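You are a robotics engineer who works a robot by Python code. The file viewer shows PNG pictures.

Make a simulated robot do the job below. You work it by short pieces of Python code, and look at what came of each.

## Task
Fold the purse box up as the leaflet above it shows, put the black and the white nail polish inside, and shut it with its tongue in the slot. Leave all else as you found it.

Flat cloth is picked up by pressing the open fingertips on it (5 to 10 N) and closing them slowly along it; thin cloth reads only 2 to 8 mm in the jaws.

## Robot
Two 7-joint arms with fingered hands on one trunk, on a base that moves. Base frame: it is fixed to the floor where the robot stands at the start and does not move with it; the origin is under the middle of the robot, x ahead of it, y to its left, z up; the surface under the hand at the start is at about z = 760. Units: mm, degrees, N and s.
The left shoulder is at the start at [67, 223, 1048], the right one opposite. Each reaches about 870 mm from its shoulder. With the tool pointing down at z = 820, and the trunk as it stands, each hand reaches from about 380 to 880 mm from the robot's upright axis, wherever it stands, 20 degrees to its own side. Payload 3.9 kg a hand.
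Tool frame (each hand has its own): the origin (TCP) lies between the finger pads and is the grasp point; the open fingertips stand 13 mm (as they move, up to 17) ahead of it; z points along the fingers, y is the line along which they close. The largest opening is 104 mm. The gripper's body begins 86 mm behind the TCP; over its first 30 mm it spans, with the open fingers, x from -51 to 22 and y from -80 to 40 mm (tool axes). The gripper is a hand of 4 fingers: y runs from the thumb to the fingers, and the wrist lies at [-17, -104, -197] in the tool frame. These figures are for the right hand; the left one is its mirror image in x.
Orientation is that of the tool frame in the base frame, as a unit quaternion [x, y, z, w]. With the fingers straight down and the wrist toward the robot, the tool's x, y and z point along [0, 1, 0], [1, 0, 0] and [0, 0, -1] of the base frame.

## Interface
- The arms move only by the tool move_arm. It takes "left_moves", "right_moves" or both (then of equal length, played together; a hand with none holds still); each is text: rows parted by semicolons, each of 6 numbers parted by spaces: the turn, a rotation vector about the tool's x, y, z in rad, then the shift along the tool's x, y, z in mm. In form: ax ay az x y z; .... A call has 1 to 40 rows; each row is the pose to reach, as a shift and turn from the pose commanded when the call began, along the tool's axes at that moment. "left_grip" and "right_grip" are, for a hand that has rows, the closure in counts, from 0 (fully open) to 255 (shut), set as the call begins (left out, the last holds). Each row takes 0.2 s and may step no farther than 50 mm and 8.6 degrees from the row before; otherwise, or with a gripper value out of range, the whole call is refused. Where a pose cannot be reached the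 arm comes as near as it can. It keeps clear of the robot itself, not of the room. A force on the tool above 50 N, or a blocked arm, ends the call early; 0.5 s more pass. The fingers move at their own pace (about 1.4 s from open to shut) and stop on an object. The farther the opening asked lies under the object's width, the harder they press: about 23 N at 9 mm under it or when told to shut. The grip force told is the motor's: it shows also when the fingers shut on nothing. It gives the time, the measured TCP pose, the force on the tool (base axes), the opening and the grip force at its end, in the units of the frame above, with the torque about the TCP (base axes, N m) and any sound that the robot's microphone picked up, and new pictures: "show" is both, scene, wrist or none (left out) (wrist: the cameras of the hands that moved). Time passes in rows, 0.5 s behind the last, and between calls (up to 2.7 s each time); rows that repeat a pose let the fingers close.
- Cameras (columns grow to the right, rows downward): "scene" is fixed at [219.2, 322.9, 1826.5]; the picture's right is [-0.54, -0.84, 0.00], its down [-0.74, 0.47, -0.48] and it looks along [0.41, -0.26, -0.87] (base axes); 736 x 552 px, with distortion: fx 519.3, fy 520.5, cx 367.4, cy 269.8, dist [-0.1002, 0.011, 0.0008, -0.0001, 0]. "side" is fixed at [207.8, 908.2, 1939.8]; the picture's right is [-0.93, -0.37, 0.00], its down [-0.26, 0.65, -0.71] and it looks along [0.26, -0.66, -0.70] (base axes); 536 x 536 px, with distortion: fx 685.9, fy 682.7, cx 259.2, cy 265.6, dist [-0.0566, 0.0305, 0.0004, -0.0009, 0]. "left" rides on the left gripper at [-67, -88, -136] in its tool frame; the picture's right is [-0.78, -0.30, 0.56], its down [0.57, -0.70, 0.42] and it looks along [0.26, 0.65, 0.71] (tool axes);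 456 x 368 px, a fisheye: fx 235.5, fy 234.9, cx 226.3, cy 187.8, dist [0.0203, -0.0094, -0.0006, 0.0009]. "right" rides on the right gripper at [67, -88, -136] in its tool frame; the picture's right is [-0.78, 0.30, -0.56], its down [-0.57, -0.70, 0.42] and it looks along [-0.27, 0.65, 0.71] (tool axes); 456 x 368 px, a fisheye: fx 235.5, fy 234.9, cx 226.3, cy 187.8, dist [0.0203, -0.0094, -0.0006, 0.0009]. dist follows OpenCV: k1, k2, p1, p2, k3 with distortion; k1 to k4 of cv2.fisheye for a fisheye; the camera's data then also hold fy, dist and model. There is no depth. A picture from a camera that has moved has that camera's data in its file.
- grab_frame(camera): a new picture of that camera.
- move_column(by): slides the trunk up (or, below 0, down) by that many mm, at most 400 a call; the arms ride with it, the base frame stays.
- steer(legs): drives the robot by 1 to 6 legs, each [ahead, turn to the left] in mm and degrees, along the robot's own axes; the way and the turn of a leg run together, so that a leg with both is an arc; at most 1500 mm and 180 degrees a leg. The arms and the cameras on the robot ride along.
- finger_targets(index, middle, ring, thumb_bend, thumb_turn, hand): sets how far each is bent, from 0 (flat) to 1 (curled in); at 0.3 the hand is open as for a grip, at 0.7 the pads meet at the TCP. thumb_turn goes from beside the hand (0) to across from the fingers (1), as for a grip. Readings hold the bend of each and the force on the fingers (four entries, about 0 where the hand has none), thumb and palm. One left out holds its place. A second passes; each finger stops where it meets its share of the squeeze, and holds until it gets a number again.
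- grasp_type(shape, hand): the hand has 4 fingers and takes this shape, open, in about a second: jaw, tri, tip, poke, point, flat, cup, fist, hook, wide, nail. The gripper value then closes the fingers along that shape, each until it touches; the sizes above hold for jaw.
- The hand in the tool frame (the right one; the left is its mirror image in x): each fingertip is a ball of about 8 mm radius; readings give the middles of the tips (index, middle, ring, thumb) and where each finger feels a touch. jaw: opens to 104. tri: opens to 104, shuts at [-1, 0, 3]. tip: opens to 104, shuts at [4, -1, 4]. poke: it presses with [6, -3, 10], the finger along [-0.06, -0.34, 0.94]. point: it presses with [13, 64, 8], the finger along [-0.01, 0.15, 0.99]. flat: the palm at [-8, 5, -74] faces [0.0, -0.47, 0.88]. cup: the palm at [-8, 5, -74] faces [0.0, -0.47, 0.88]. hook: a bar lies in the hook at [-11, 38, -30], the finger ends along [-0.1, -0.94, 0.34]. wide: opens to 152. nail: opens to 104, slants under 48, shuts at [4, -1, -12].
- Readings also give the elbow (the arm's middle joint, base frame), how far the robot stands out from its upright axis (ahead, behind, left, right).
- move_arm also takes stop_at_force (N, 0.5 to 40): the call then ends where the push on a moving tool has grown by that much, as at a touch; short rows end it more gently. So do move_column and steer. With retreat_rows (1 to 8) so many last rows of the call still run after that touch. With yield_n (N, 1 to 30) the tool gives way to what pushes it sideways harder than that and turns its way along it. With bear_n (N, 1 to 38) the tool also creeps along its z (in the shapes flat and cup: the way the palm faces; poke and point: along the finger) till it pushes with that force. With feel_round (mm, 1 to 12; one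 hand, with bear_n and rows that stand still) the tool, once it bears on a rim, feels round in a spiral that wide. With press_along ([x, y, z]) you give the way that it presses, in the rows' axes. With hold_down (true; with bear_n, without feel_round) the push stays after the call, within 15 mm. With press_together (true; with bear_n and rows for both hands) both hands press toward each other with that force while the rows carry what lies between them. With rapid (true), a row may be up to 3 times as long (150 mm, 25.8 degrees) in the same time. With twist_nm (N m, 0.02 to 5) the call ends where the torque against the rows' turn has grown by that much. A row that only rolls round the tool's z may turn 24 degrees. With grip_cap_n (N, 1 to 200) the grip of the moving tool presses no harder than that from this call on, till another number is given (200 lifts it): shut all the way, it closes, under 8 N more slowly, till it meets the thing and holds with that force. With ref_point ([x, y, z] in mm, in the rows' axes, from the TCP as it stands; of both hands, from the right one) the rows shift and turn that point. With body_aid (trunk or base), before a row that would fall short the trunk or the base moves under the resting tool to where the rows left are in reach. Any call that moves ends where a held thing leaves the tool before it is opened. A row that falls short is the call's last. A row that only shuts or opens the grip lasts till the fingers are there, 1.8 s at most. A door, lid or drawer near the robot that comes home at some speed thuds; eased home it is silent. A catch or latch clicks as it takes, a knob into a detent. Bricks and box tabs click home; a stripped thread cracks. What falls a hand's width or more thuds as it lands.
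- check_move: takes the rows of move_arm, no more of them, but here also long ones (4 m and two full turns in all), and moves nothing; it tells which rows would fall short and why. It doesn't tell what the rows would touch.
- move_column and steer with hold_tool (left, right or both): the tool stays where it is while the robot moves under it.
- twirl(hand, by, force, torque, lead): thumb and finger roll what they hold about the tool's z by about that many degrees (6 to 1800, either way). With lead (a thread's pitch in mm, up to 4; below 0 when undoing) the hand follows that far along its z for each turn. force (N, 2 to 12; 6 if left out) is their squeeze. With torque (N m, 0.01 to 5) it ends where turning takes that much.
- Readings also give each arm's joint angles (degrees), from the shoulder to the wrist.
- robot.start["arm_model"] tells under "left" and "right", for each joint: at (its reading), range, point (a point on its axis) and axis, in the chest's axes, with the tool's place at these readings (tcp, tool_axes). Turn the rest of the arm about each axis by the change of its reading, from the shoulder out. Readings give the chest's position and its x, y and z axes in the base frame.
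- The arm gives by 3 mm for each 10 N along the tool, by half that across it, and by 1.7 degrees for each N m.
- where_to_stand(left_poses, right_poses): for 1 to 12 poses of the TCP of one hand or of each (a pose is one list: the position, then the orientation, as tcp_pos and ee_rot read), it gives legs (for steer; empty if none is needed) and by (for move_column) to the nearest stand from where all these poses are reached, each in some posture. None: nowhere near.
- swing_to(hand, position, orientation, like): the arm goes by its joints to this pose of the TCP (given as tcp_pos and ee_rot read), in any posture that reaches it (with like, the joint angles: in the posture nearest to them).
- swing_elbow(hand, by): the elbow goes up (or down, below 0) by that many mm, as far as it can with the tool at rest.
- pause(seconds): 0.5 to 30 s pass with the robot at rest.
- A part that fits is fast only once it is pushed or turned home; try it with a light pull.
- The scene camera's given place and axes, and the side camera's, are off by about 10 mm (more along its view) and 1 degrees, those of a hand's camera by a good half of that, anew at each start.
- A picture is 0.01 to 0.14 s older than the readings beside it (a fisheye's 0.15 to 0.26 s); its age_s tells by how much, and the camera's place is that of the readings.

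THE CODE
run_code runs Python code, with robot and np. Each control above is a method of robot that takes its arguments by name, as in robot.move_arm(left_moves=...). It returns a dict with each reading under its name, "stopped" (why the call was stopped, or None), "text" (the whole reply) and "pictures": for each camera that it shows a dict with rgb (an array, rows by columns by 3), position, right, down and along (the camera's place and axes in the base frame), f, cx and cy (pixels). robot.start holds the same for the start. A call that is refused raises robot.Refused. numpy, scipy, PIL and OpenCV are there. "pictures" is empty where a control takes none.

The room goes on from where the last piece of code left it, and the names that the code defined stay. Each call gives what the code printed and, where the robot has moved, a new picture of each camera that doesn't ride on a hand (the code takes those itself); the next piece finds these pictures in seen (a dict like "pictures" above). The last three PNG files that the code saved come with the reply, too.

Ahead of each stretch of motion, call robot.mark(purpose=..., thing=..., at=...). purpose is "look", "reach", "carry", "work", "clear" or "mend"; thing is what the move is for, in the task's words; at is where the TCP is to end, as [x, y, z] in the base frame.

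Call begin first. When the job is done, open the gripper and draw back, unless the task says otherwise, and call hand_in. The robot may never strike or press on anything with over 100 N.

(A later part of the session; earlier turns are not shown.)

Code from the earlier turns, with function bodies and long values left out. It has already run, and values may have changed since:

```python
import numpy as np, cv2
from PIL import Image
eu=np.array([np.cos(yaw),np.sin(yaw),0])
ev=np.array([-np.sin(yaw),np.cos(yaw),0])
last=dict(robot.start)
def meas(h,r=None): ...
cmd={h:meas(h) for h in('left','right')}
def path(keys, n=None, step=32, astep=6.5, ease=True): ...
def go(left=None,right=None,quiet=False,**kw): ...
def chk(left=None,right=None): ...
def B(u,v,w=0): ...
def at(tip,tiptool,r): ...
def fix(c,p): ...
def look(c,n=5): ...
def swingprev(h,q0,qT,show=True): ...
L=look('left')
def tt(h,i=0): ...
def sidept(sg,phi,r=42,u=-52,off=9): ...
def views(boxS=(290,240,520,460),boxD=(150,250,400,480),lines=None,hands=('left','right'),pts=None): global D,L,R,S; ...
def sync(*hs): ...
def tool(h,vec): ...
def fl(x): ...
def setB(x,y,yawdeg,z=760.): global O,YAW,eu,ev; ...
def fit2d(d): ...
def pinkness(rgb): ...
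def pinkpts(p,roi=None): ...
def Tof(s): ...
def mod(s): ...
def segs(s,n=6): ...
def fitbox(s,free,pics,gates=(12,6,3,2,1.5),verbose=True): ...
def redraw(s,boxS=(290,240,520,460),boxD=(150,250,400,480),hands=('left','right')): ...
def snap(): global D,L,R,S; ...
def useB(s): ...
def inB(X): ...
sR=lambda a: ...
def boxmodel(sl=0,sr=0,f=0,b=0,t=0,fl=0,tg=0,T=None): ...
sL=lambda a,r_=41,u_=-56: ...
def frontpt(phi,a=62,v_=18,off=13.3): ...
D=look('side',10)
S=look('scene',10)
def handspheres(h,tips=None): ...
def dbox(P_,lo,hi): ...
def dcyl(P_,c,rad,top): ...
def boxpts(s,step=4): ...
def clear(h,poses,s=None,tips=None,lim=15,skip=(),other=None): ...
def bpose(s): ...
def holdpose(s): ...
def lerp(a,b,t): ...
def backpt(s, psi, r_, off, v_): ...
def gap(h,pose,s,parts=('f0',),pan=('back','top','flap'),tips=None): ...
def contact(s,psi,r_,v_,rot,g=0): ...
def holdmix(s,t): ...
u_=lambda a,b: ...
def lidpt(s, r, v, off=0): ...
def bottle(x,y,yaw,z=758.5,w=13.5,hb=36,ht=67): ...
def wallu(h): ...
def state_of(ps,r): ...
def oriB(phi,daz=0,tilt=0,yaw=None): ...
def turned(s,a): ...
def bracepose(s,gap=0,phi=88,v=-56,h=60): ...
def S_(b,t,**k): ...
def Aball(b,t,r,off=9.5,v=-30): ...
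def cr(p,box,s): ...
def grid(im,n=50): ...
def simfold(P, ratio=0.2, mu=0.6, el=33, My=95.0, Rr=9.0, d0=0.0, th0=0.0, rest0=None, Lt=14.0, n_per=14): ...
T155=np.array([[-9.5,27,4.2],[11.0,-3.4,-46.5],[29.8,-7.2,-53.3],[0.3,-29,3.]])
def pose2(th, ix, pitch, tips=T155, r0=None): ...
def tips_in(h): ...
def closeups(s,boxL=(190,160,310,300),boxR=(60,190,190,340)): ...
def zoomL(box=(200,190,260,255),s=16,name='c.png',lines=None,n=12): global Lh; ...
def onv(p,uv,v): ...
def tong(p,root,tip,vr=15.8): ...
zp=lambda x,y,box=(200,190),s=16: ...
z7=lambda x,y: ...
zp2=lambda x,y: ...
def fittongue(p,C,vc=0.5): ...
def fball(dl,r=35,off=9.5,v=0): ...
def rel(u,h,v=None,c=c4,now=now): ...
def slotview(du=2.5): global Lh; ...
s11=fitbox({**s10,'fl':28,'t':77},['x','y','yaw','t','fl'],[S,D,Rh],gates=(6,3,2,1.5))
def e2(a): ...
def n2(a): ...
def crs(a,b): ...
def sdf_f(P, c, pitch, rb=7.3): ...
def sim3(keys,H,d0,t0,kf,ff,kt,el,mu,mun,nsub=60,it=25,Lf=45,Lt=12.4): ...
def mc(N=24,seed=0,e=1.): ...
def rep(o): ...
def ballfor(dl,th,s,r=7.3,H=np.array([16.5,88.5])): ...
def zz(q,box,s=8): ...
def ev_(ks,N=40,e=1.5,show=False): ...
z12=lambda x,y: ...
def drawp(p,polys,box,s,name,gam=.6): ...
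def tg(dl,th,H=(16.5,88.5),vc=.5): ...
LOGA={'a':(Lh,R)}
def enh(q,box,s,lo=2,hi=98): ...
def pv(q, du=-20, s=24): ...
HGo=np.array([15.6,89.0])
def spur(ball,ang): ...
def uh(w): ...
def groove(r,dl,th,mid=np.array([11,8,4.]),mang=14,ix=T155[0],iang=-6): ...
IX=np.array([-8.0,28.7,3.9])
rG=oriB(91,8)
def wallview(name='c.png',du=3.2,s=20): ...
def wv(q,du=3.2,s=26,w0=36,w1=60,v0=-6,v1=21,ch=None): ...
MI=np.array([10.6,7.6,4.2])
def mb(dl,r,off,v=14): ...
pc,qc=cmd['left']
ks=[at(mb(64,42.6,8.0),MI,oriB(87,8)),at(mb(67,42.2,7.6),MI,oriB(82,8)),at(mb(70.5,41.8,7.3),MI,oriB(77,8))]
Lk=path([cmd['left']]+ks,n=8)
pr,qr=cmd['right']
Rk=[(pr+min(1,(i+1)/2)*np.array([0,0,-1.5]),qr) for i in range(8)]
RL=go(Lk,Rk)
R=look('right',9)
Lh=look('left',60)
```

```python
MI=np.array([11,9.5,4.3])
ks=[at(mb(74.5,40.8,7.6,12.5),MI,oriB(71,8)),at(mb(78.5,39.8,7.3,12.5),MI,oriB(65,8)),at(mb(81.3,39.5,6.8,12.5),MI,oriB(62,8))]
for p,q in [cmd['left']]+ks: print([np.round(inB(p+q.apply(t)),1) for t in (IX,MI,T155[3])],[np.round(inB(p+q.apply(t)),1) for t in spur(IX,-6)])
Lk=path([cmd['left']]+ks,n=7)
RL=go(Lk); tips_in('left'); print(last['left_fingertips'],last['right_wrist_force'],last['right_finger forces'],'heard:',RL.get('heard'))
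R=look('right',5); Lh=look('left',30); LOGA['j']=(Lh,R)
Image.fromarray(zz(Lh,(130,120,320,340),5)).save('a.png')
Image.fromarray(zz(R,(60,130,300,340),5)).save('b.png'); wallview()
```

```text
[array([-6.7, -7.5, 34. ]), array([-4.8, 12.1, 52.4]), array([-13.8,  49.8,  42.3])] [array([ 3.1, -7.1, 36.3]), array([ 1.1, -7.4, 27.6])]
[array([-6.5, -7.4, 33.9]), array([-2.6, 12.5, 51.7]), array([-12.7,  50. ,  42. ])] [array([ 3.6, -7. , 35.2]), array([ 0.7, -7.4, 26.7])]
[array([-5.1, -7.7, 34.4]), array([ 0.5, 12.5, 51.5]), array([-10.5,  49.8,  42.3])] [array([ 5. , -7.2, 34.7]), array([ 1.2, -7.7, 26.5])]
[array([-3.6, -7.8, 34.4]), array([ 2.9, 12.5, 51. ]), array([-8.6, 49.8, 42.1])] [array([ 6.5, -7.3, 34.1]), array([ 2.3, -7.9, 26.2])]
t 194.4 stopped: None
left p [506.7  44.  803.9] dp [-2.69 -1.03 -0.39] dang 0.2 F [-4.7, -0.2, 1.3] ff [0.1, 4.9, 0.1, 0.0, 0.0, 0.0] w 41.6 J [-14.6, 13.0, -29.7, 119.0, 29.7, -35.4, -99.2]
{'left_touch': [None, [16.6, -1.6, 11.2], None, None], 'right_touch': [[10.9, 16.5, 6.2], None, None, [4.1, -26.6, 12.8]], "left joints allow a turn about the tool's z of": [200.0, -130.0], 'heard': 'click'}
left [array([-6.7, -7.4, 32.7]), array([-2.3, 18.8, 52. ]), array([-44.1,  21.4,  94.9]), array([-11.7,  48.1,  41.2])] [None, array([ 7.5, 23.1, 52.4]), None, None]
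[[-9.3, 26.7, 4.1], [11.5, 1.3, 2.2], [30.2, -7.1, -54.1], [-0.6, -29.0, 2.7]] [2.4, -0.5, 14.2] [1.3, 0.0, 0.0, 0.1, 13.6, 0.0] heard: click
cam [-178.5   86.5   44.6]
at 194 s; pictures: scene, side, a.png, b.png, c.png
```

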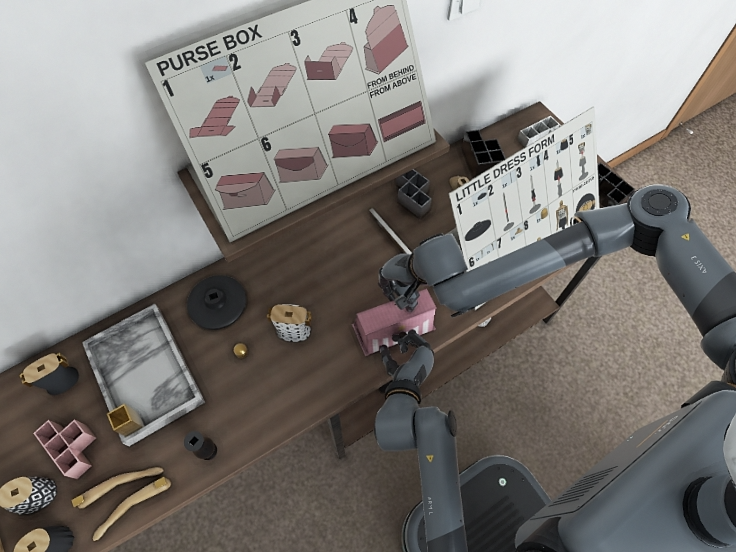

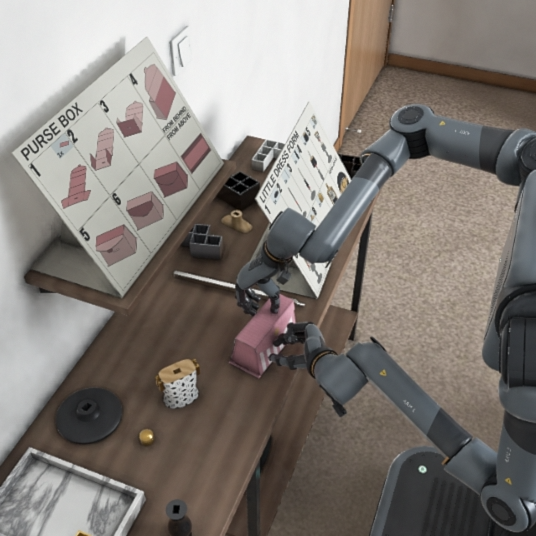

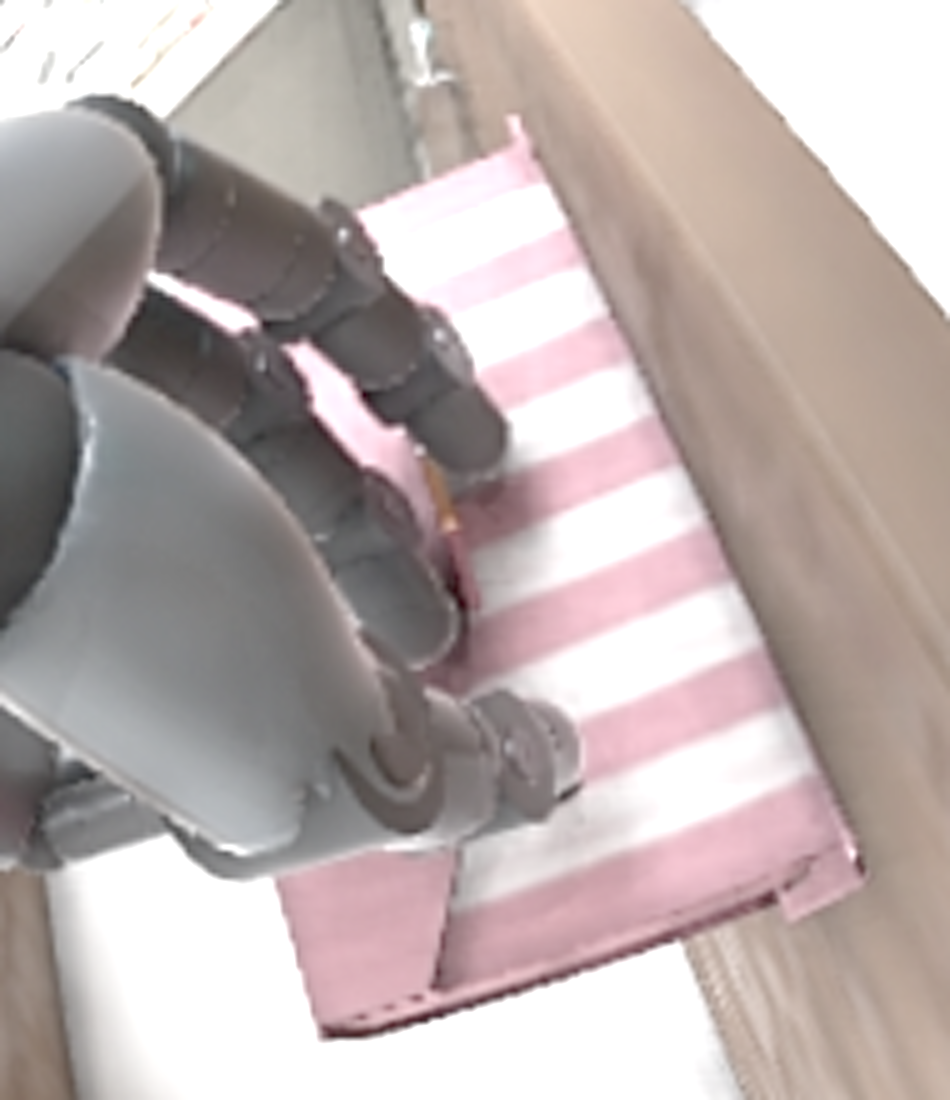

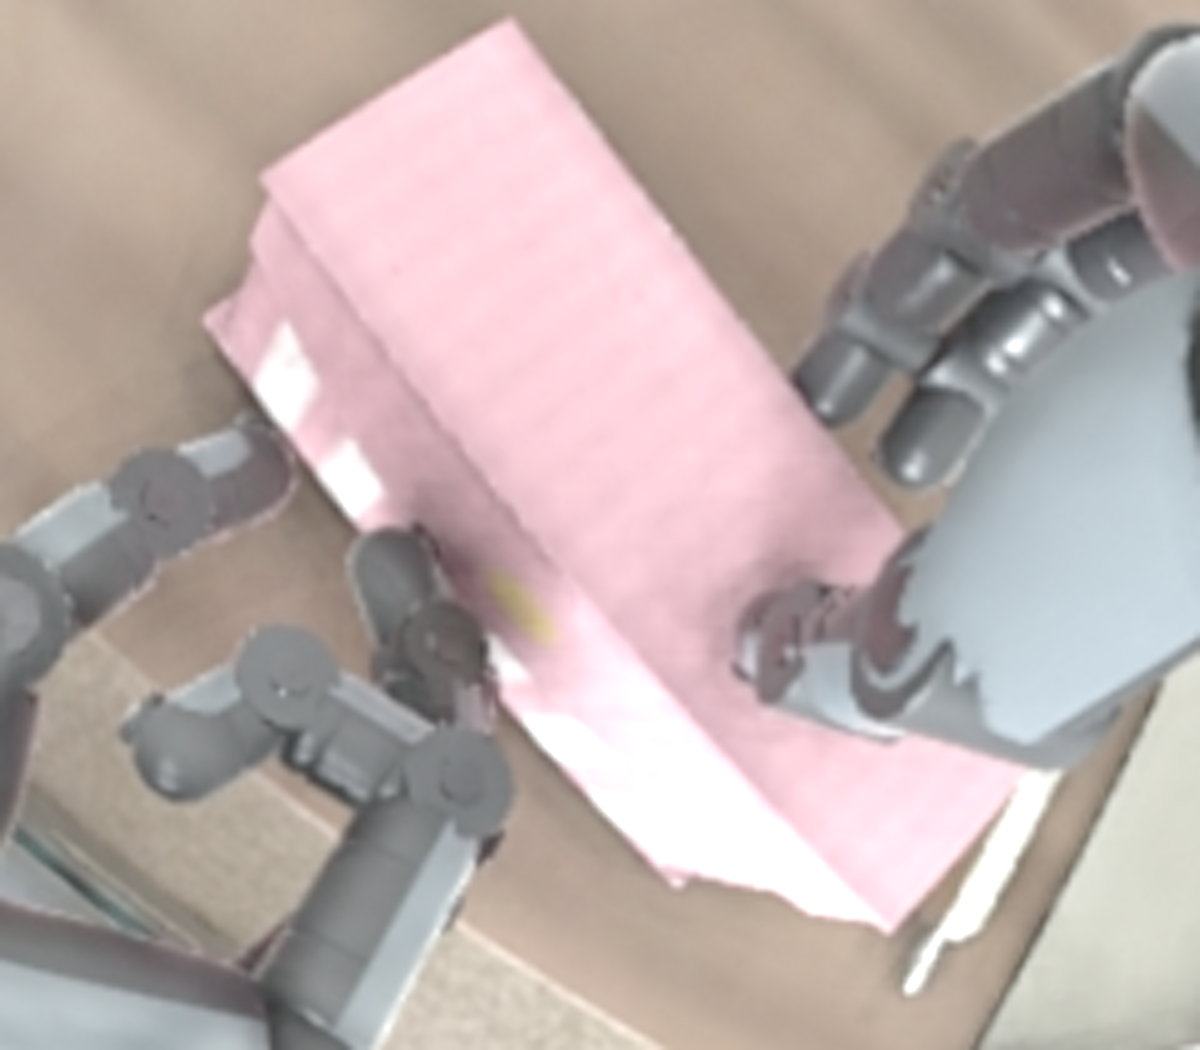

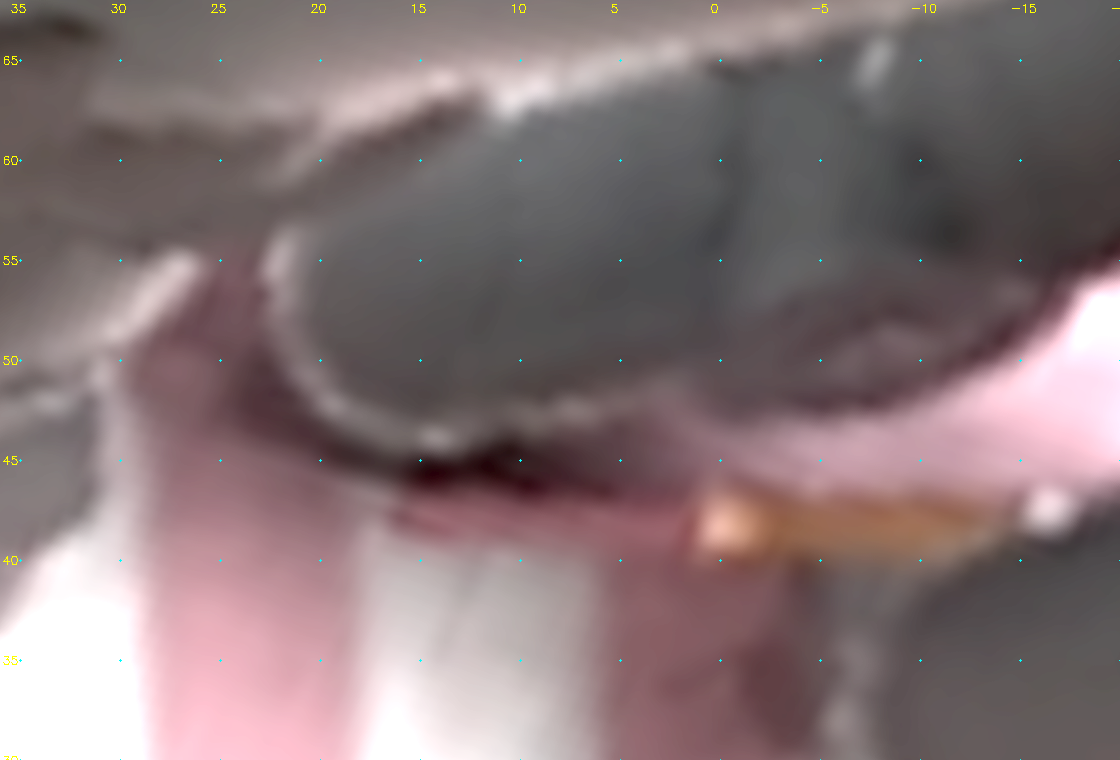

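```python
pc,qc=cmd['left']; pe=pc-60*eu+np.array([0,0,22])+8*ev
robot.mark(purpose='clear',thing='purse box',at=list(map(float,pe)))
Lk=path([cmd['left'],(pc-14*eu+np.array([0,0,2]),qc),(pe,qc)],n=7)
pr,qr=cmd['right']; print(pr,meas('right')[0])
Rk=[(pr+a*np.array([0,0,13.5])+b*eu*4.5,qr) for a,b in[(0,0),(0,.1),(.1,.35),(.35,.6),(.65,.85),(.9,1),(1,1)]]
RL=go(Lk,Rk); tips_in('left'); tips_in('right'); print('heard',RL.get('heard'))
R=look('right',5); Lh=look('left',20)
Image.fromarray(zz(Lh,(130,120,320,340),5)).save('a.png')
Image.fromarray(zz(R,(60,130,300,340),5)).save('b.png')
```

```text
[560.04  -4.4  848.3 ] [561.8  -4.1 855.6]
t 196.1 stopped: None
left p [450.8  64.9 826.6] dp [-1.39  0.07  0.31] dang 0.1 F [0.6, -0.5, -0.3] ff [0.0, 0.0, 0.0, 0.0, 0.1, 0.0] w 41.6 J [-25.0, 18.6, -30.9, 131.0, 27.9, -35.3, -98.3]
right p [565.2  -5.2 860.9] dp [ 0.75  0.1  -0.9 ] dang 0.2 F [-0.3, -0.9, 0.0] ff [0.0, 0.0, 0.1, 0.0, 0.0, 0.1] w 26.6 J [72.8, 41.7, -84.8, 101.9, 56.5, -67.5, 75.7]
{"left joints allow a turn about the tool's z of": [170.0, -140.0], "right joints allow a turn about the tool's z of": [110.0, -120.0]}
left [array([-65.7,   1.9,  55.4]), array([-59.9,  26.5,  73.6]), array([-103. ,   30.7,  117.6]), array([-70.6,  57.5,  63.9])] []
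right [array([73.4, -2.9, 89.8]), array([ 79.9, -21.6,  90.4]), array([ 87. , -40.2,  93.3]), array([ 37.8, -25. , 103. ])] []
heard None
at 196 s; pictures: scene, side, a.png, b.png
```

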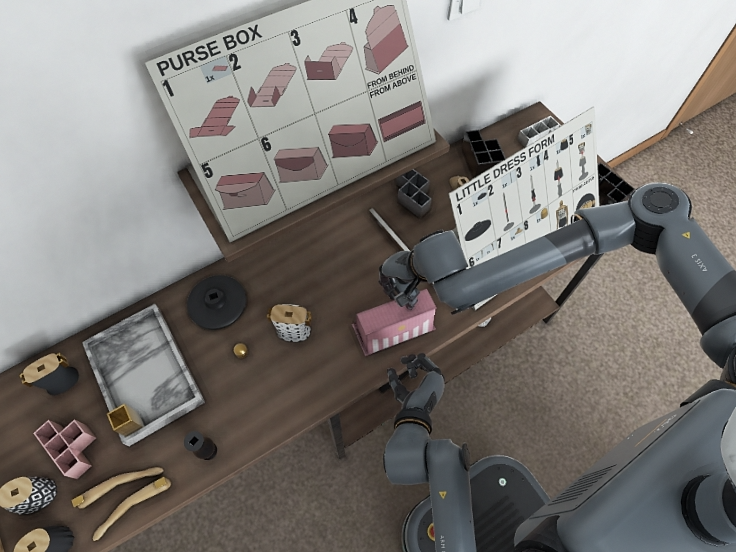

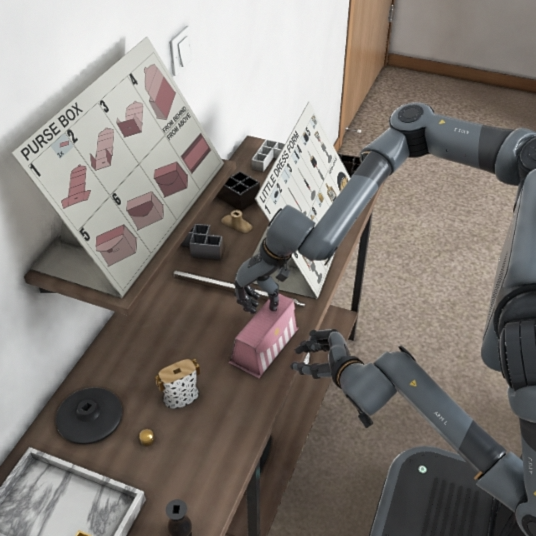

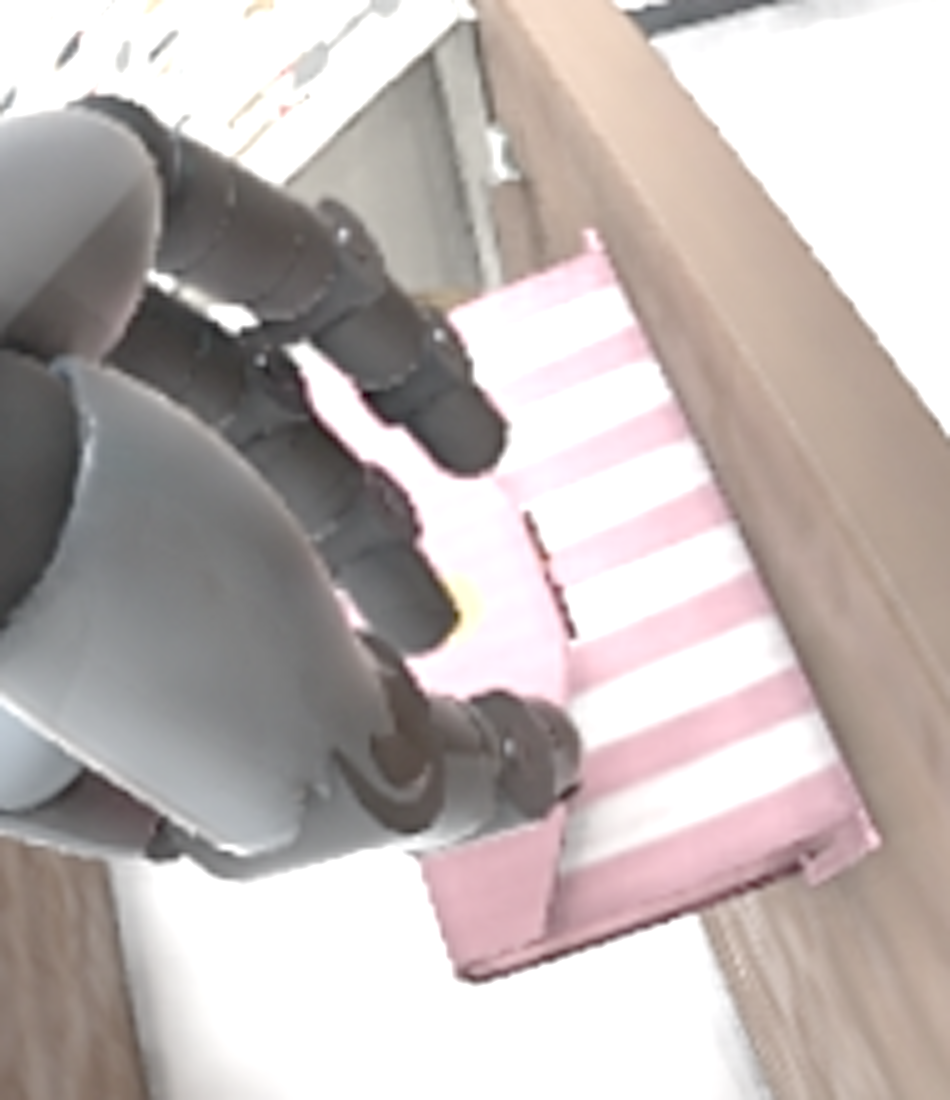

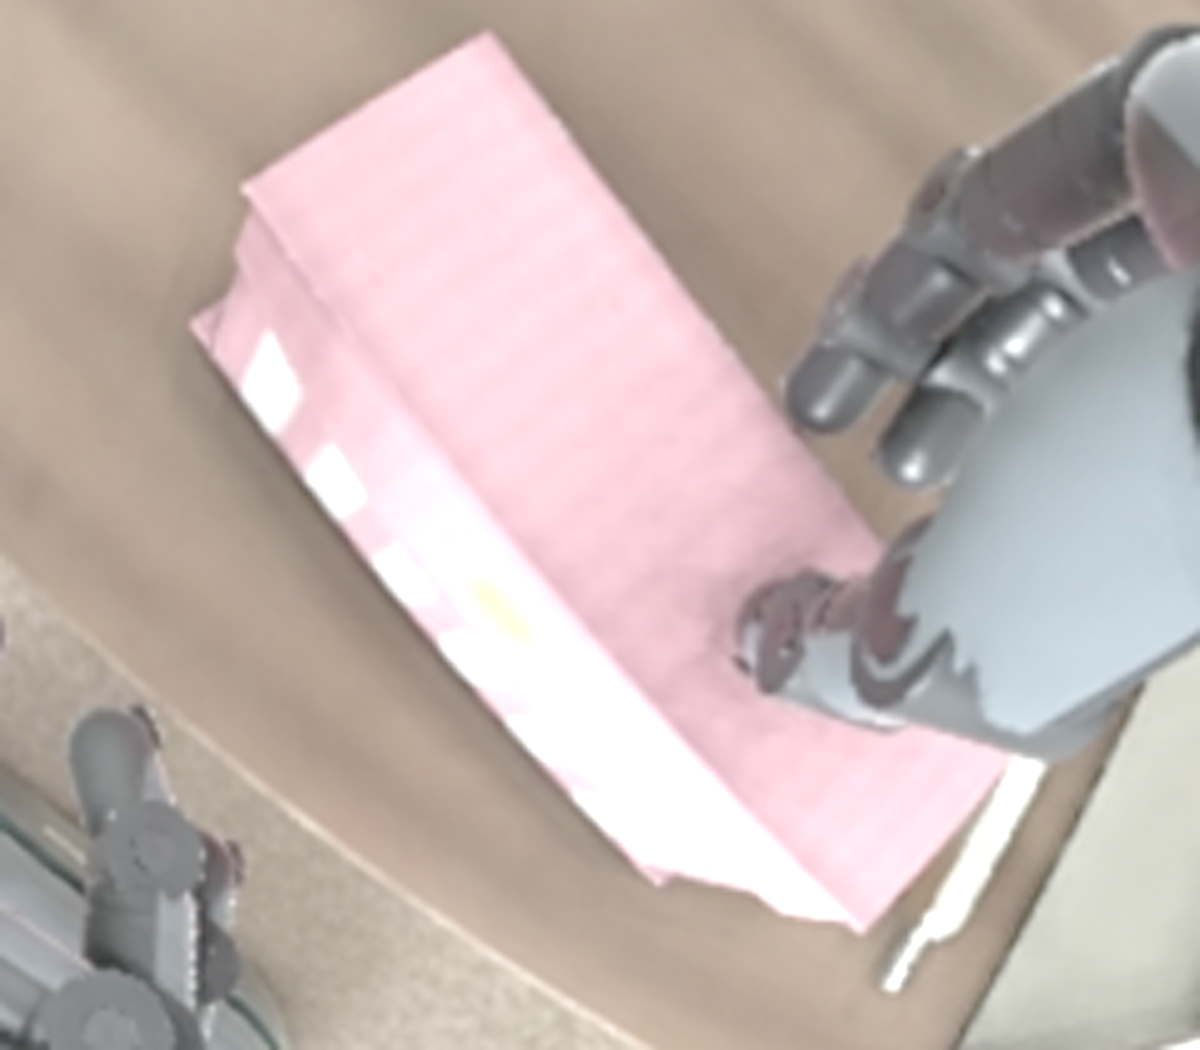

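```python
pc,qc=cmd['left']; pr,qr=cmd['right']
eL=(np.array([425,135,915.]),oriB(50,8)); eR=(np.array([505,-25,985.]),qr)
Lk=path([cmd['left'],eL],n=8); Rk=path([cmd['right'],(pr+np.array([0,0,35]),qr),eR],n=8)
r=chk(Lk,Rk)
sN=dict(s11); sN['fl']=80
clear('right',Rk[1:],sN,tips=None,lim=30,other=('left',Lk[1:],None)); clear('left',Lk,sN,tips=None,lim=30)
```

```text
every row is in reach
left fingertips at the last pose, as now bent (base frame): [[421.0, 108.0, 905.0], [435.0, 131.0, 920.0], [403.0, 143.0, 972.0], [429.0, 163.0, 912.0]]
right fingertips at the last pose, as now bent (base frame): [[524.0, -13.0, 975.0], [526.0, -33.0, 975.0], [530.0, -52.0, 979.0], [483.0, -27.0, 987.0]]
right clear: [(18.2, 'back', 'f0', 0), (18.2, 'top', 'f0', 0), (21.2, 'back', 'f1', 0), (21.2, 'top', 'f1', 0), (27.3, 'back', 'f2', 0), (27.3, 'top', 'f2', 0)]
left clear: []
at 196 s; pictures: scene, side
```

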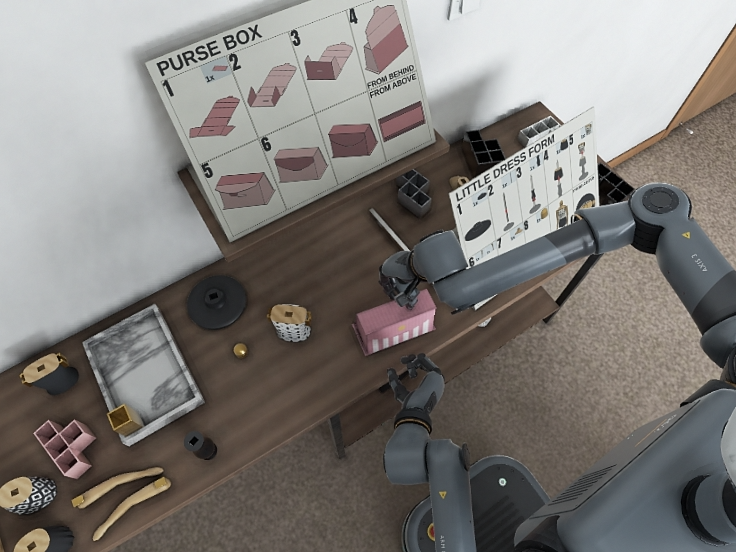

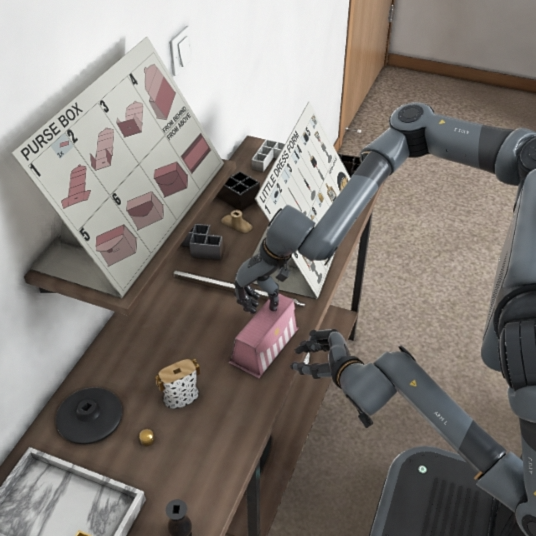

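```python
robot.mark(purpose='clear',thing='purse box',at=[505.,-25.,985.])
RL=go(Lk,Rk,left_grip=0,right_grip=0); print('heard',RL.get('heard'),last['left_bend'],last['right_bend'])
snap()
s0=robot.start['pictures']; print(s0.keys())
Image.fromarray(np.hstack([s0['scene']['rgb'],S['raw']['rgb']])).save('a.png')
Image.fromarray(np.hstack([s0['side']['rgb'],D['raw']['rgb']])).save('b.png')
Image.fromarray(np.hstack([np.array(Image.fromarray(x['rgb']).resize((912,736),Image.LANCZOS)) for x in (L,R)])).save('c.png')
```

```text
t 198.7 stopped: None
left p [424.7 134.1 915.1] dp [-0.3 -0.9  0.1] dang 0.3 F [0.2, 0.1, -0.3] ff [0.1, 0.1, 0.1, 0.0, 0.1, 0.0] w 95.1 J [0.2, 88.1, -44.7, 143.8, -5.2, -15.8, -0.5]
right p [502.8 -23.2 984.3] dp [-2.2  1.8 -0.7] dang 0.3 F [0.2, -0.6, 0.9] ff [0.0, 0.0, 0.0, 0.0, 0.1, 0.1] w 96.4 J [79.8, 55.3, -75.7, 123.1, 67.8, -79.2, 79.7]
{"left joints allow a turn about the tool's z of": [0.0, -80.0], "right joints allow a turn about the tool's z of": [140.0, -180.0]}
heard None [0.33, 0.93, 0.95, 0.35, 0.98] [0.31, 0.3, 0.3, 0.35, 0.98]
dict_keys(['scene', 'right', 'left', 'side'])
at 200 s; pictures: scene, side, a.png, b.png, c.png
```

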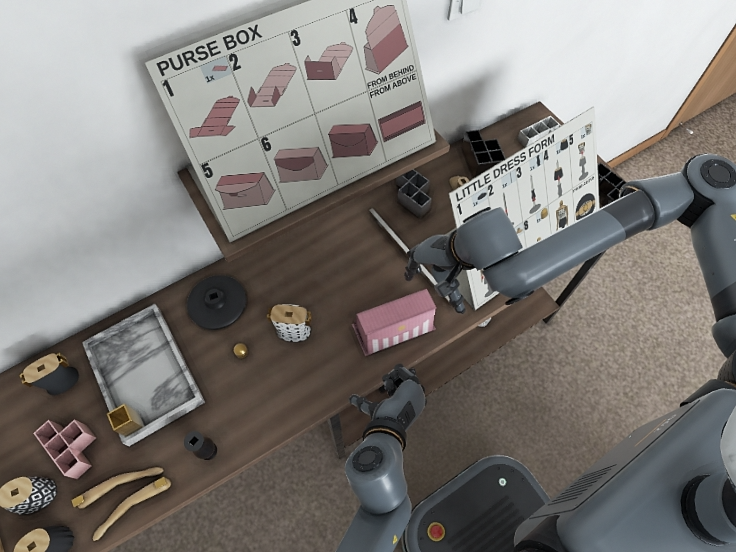

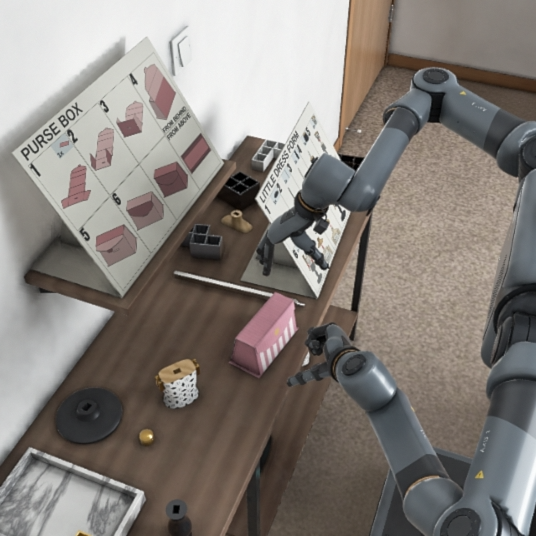

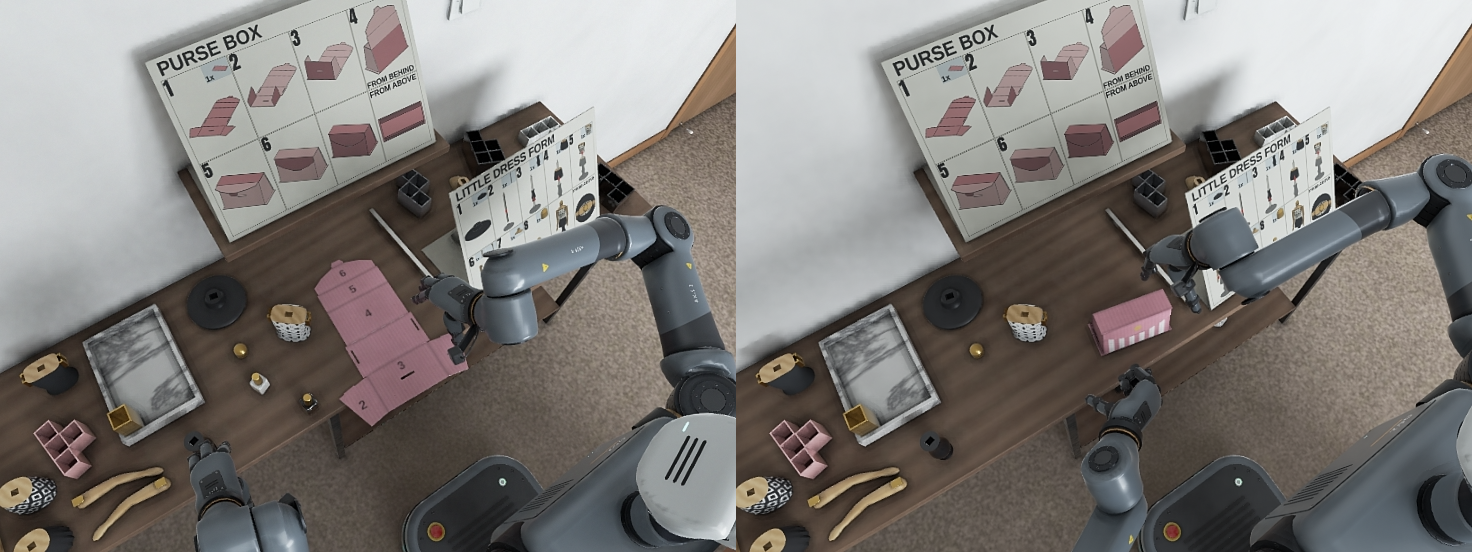

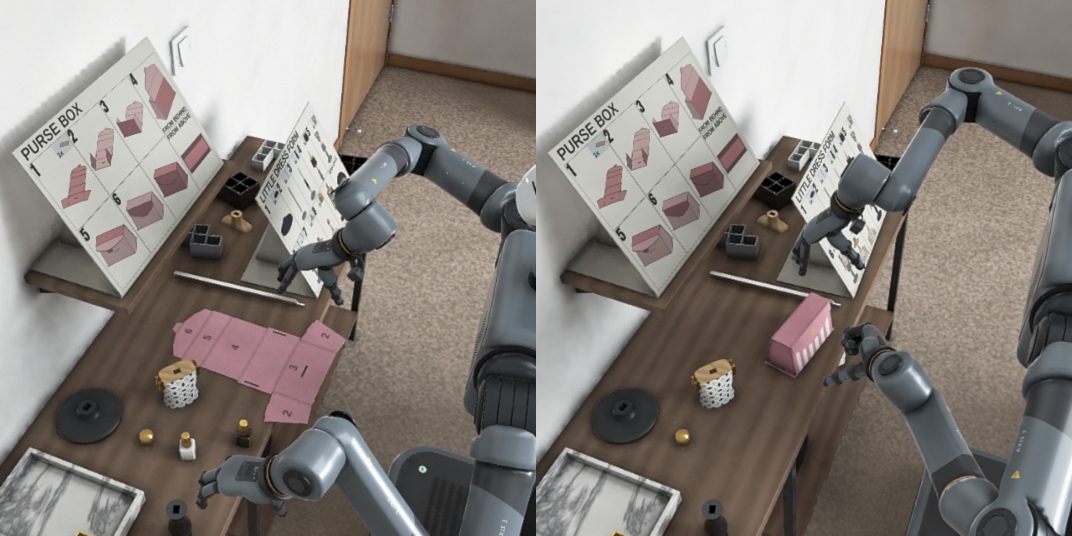

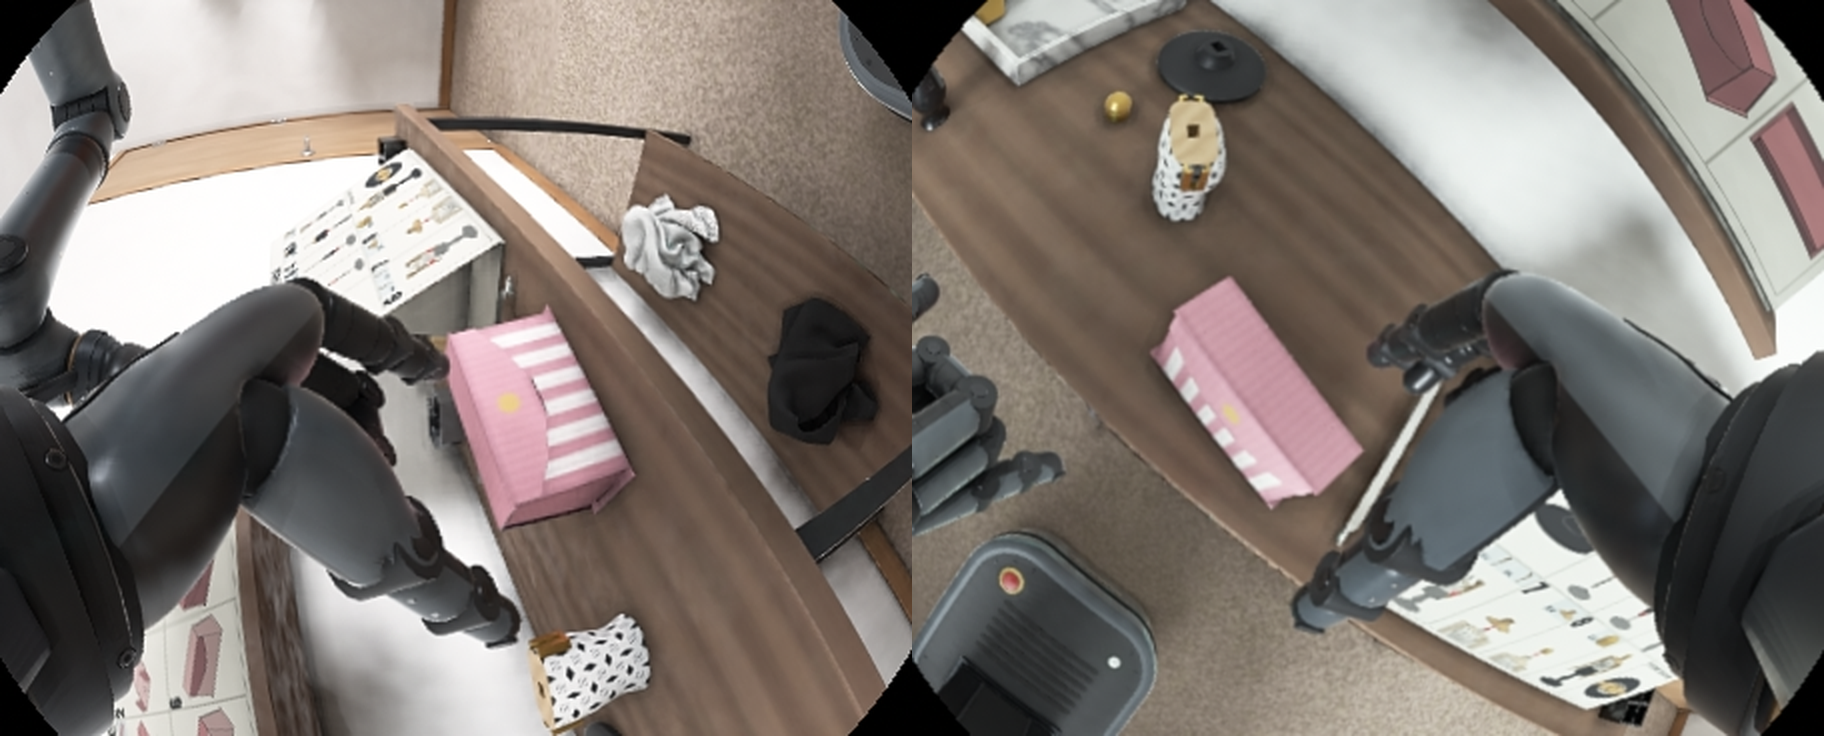

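```python
S=look('scene',15); L=look('left',15); D=look('side',15)
Image.fromarray(S['raw']['rgb']).crop((140,0,450,245)).resize((1395,1102),Image.LANCZOS).save('a.png')
Image.fromarray(np.hstack([zz(L,(205,135,335,280),6),zz(D,(205,270,335,415),6)])).save('b.png')
```

```text
at 206 s; pictures: a.png, b.png
```

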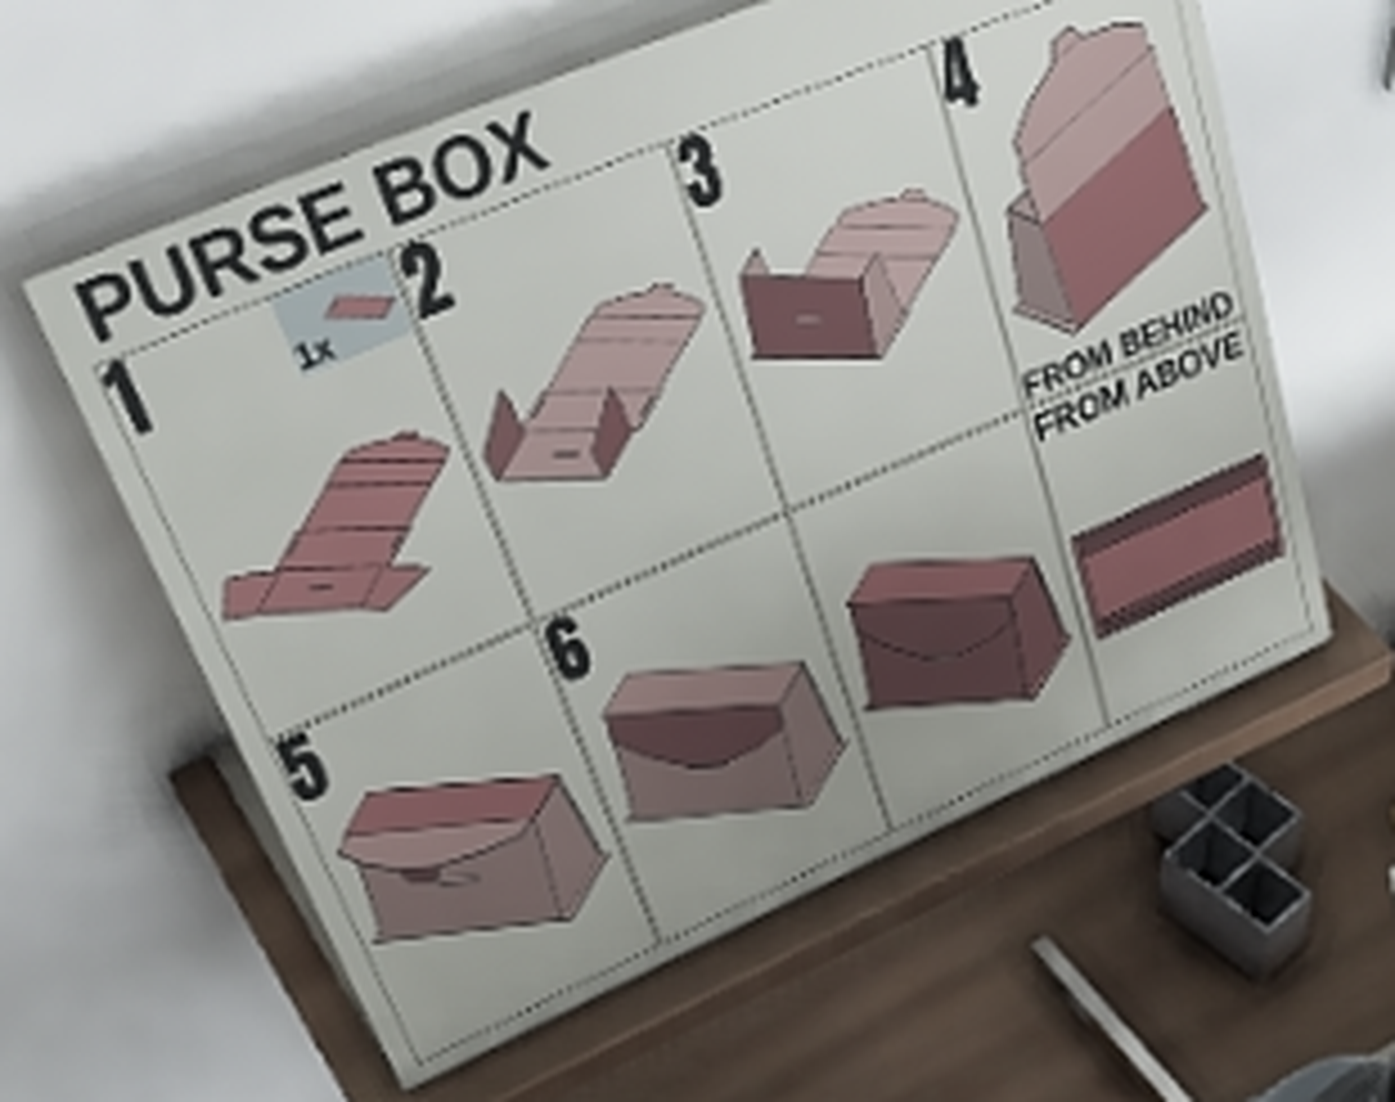

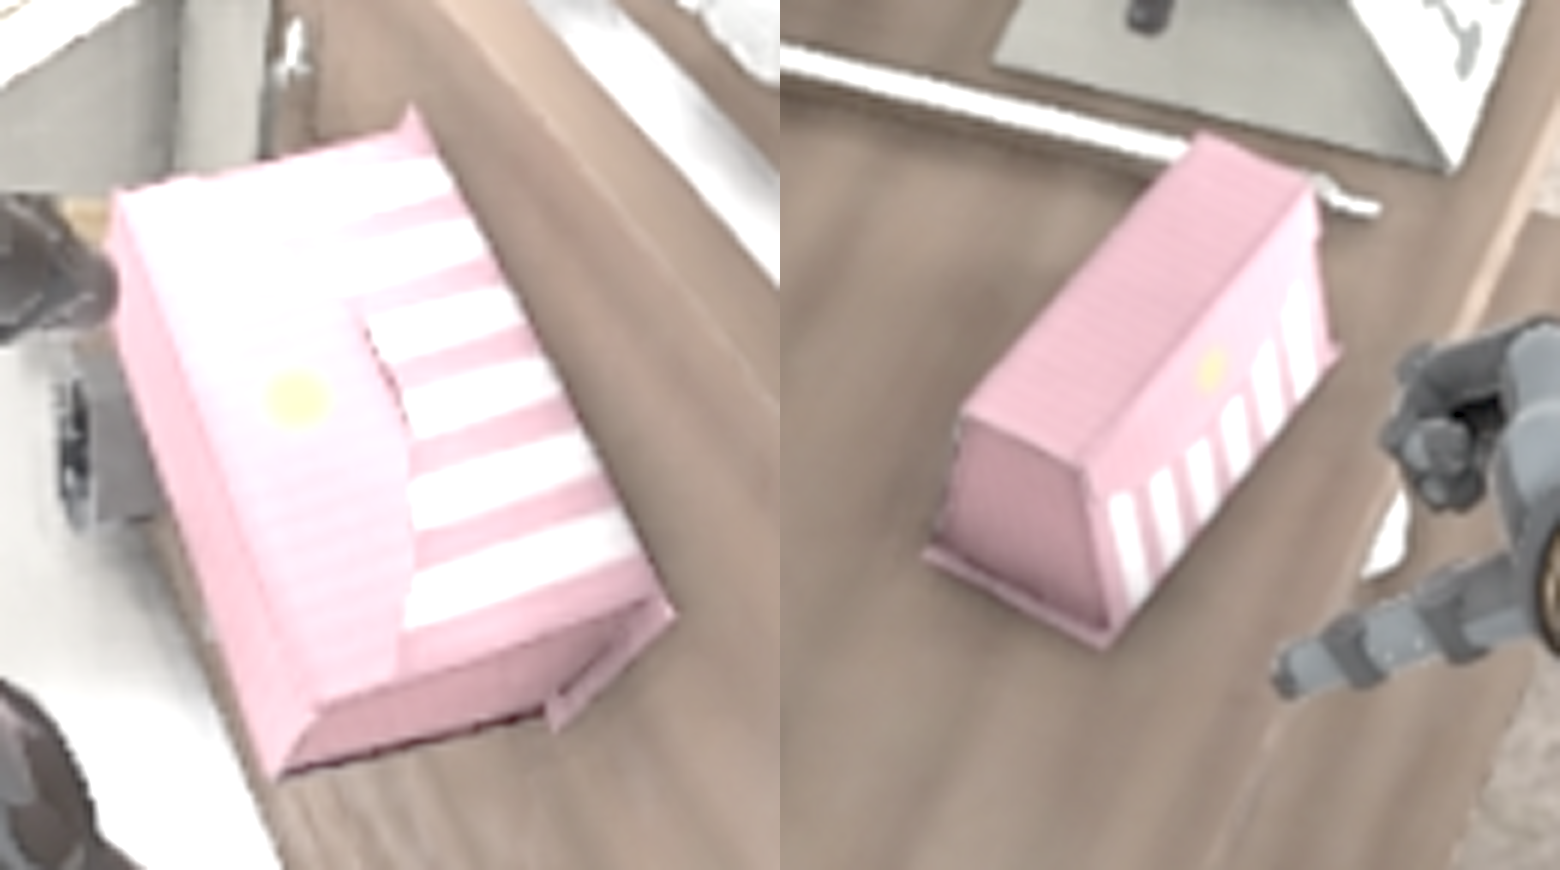

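Request:
hand_in()

```text
Handed in.
```

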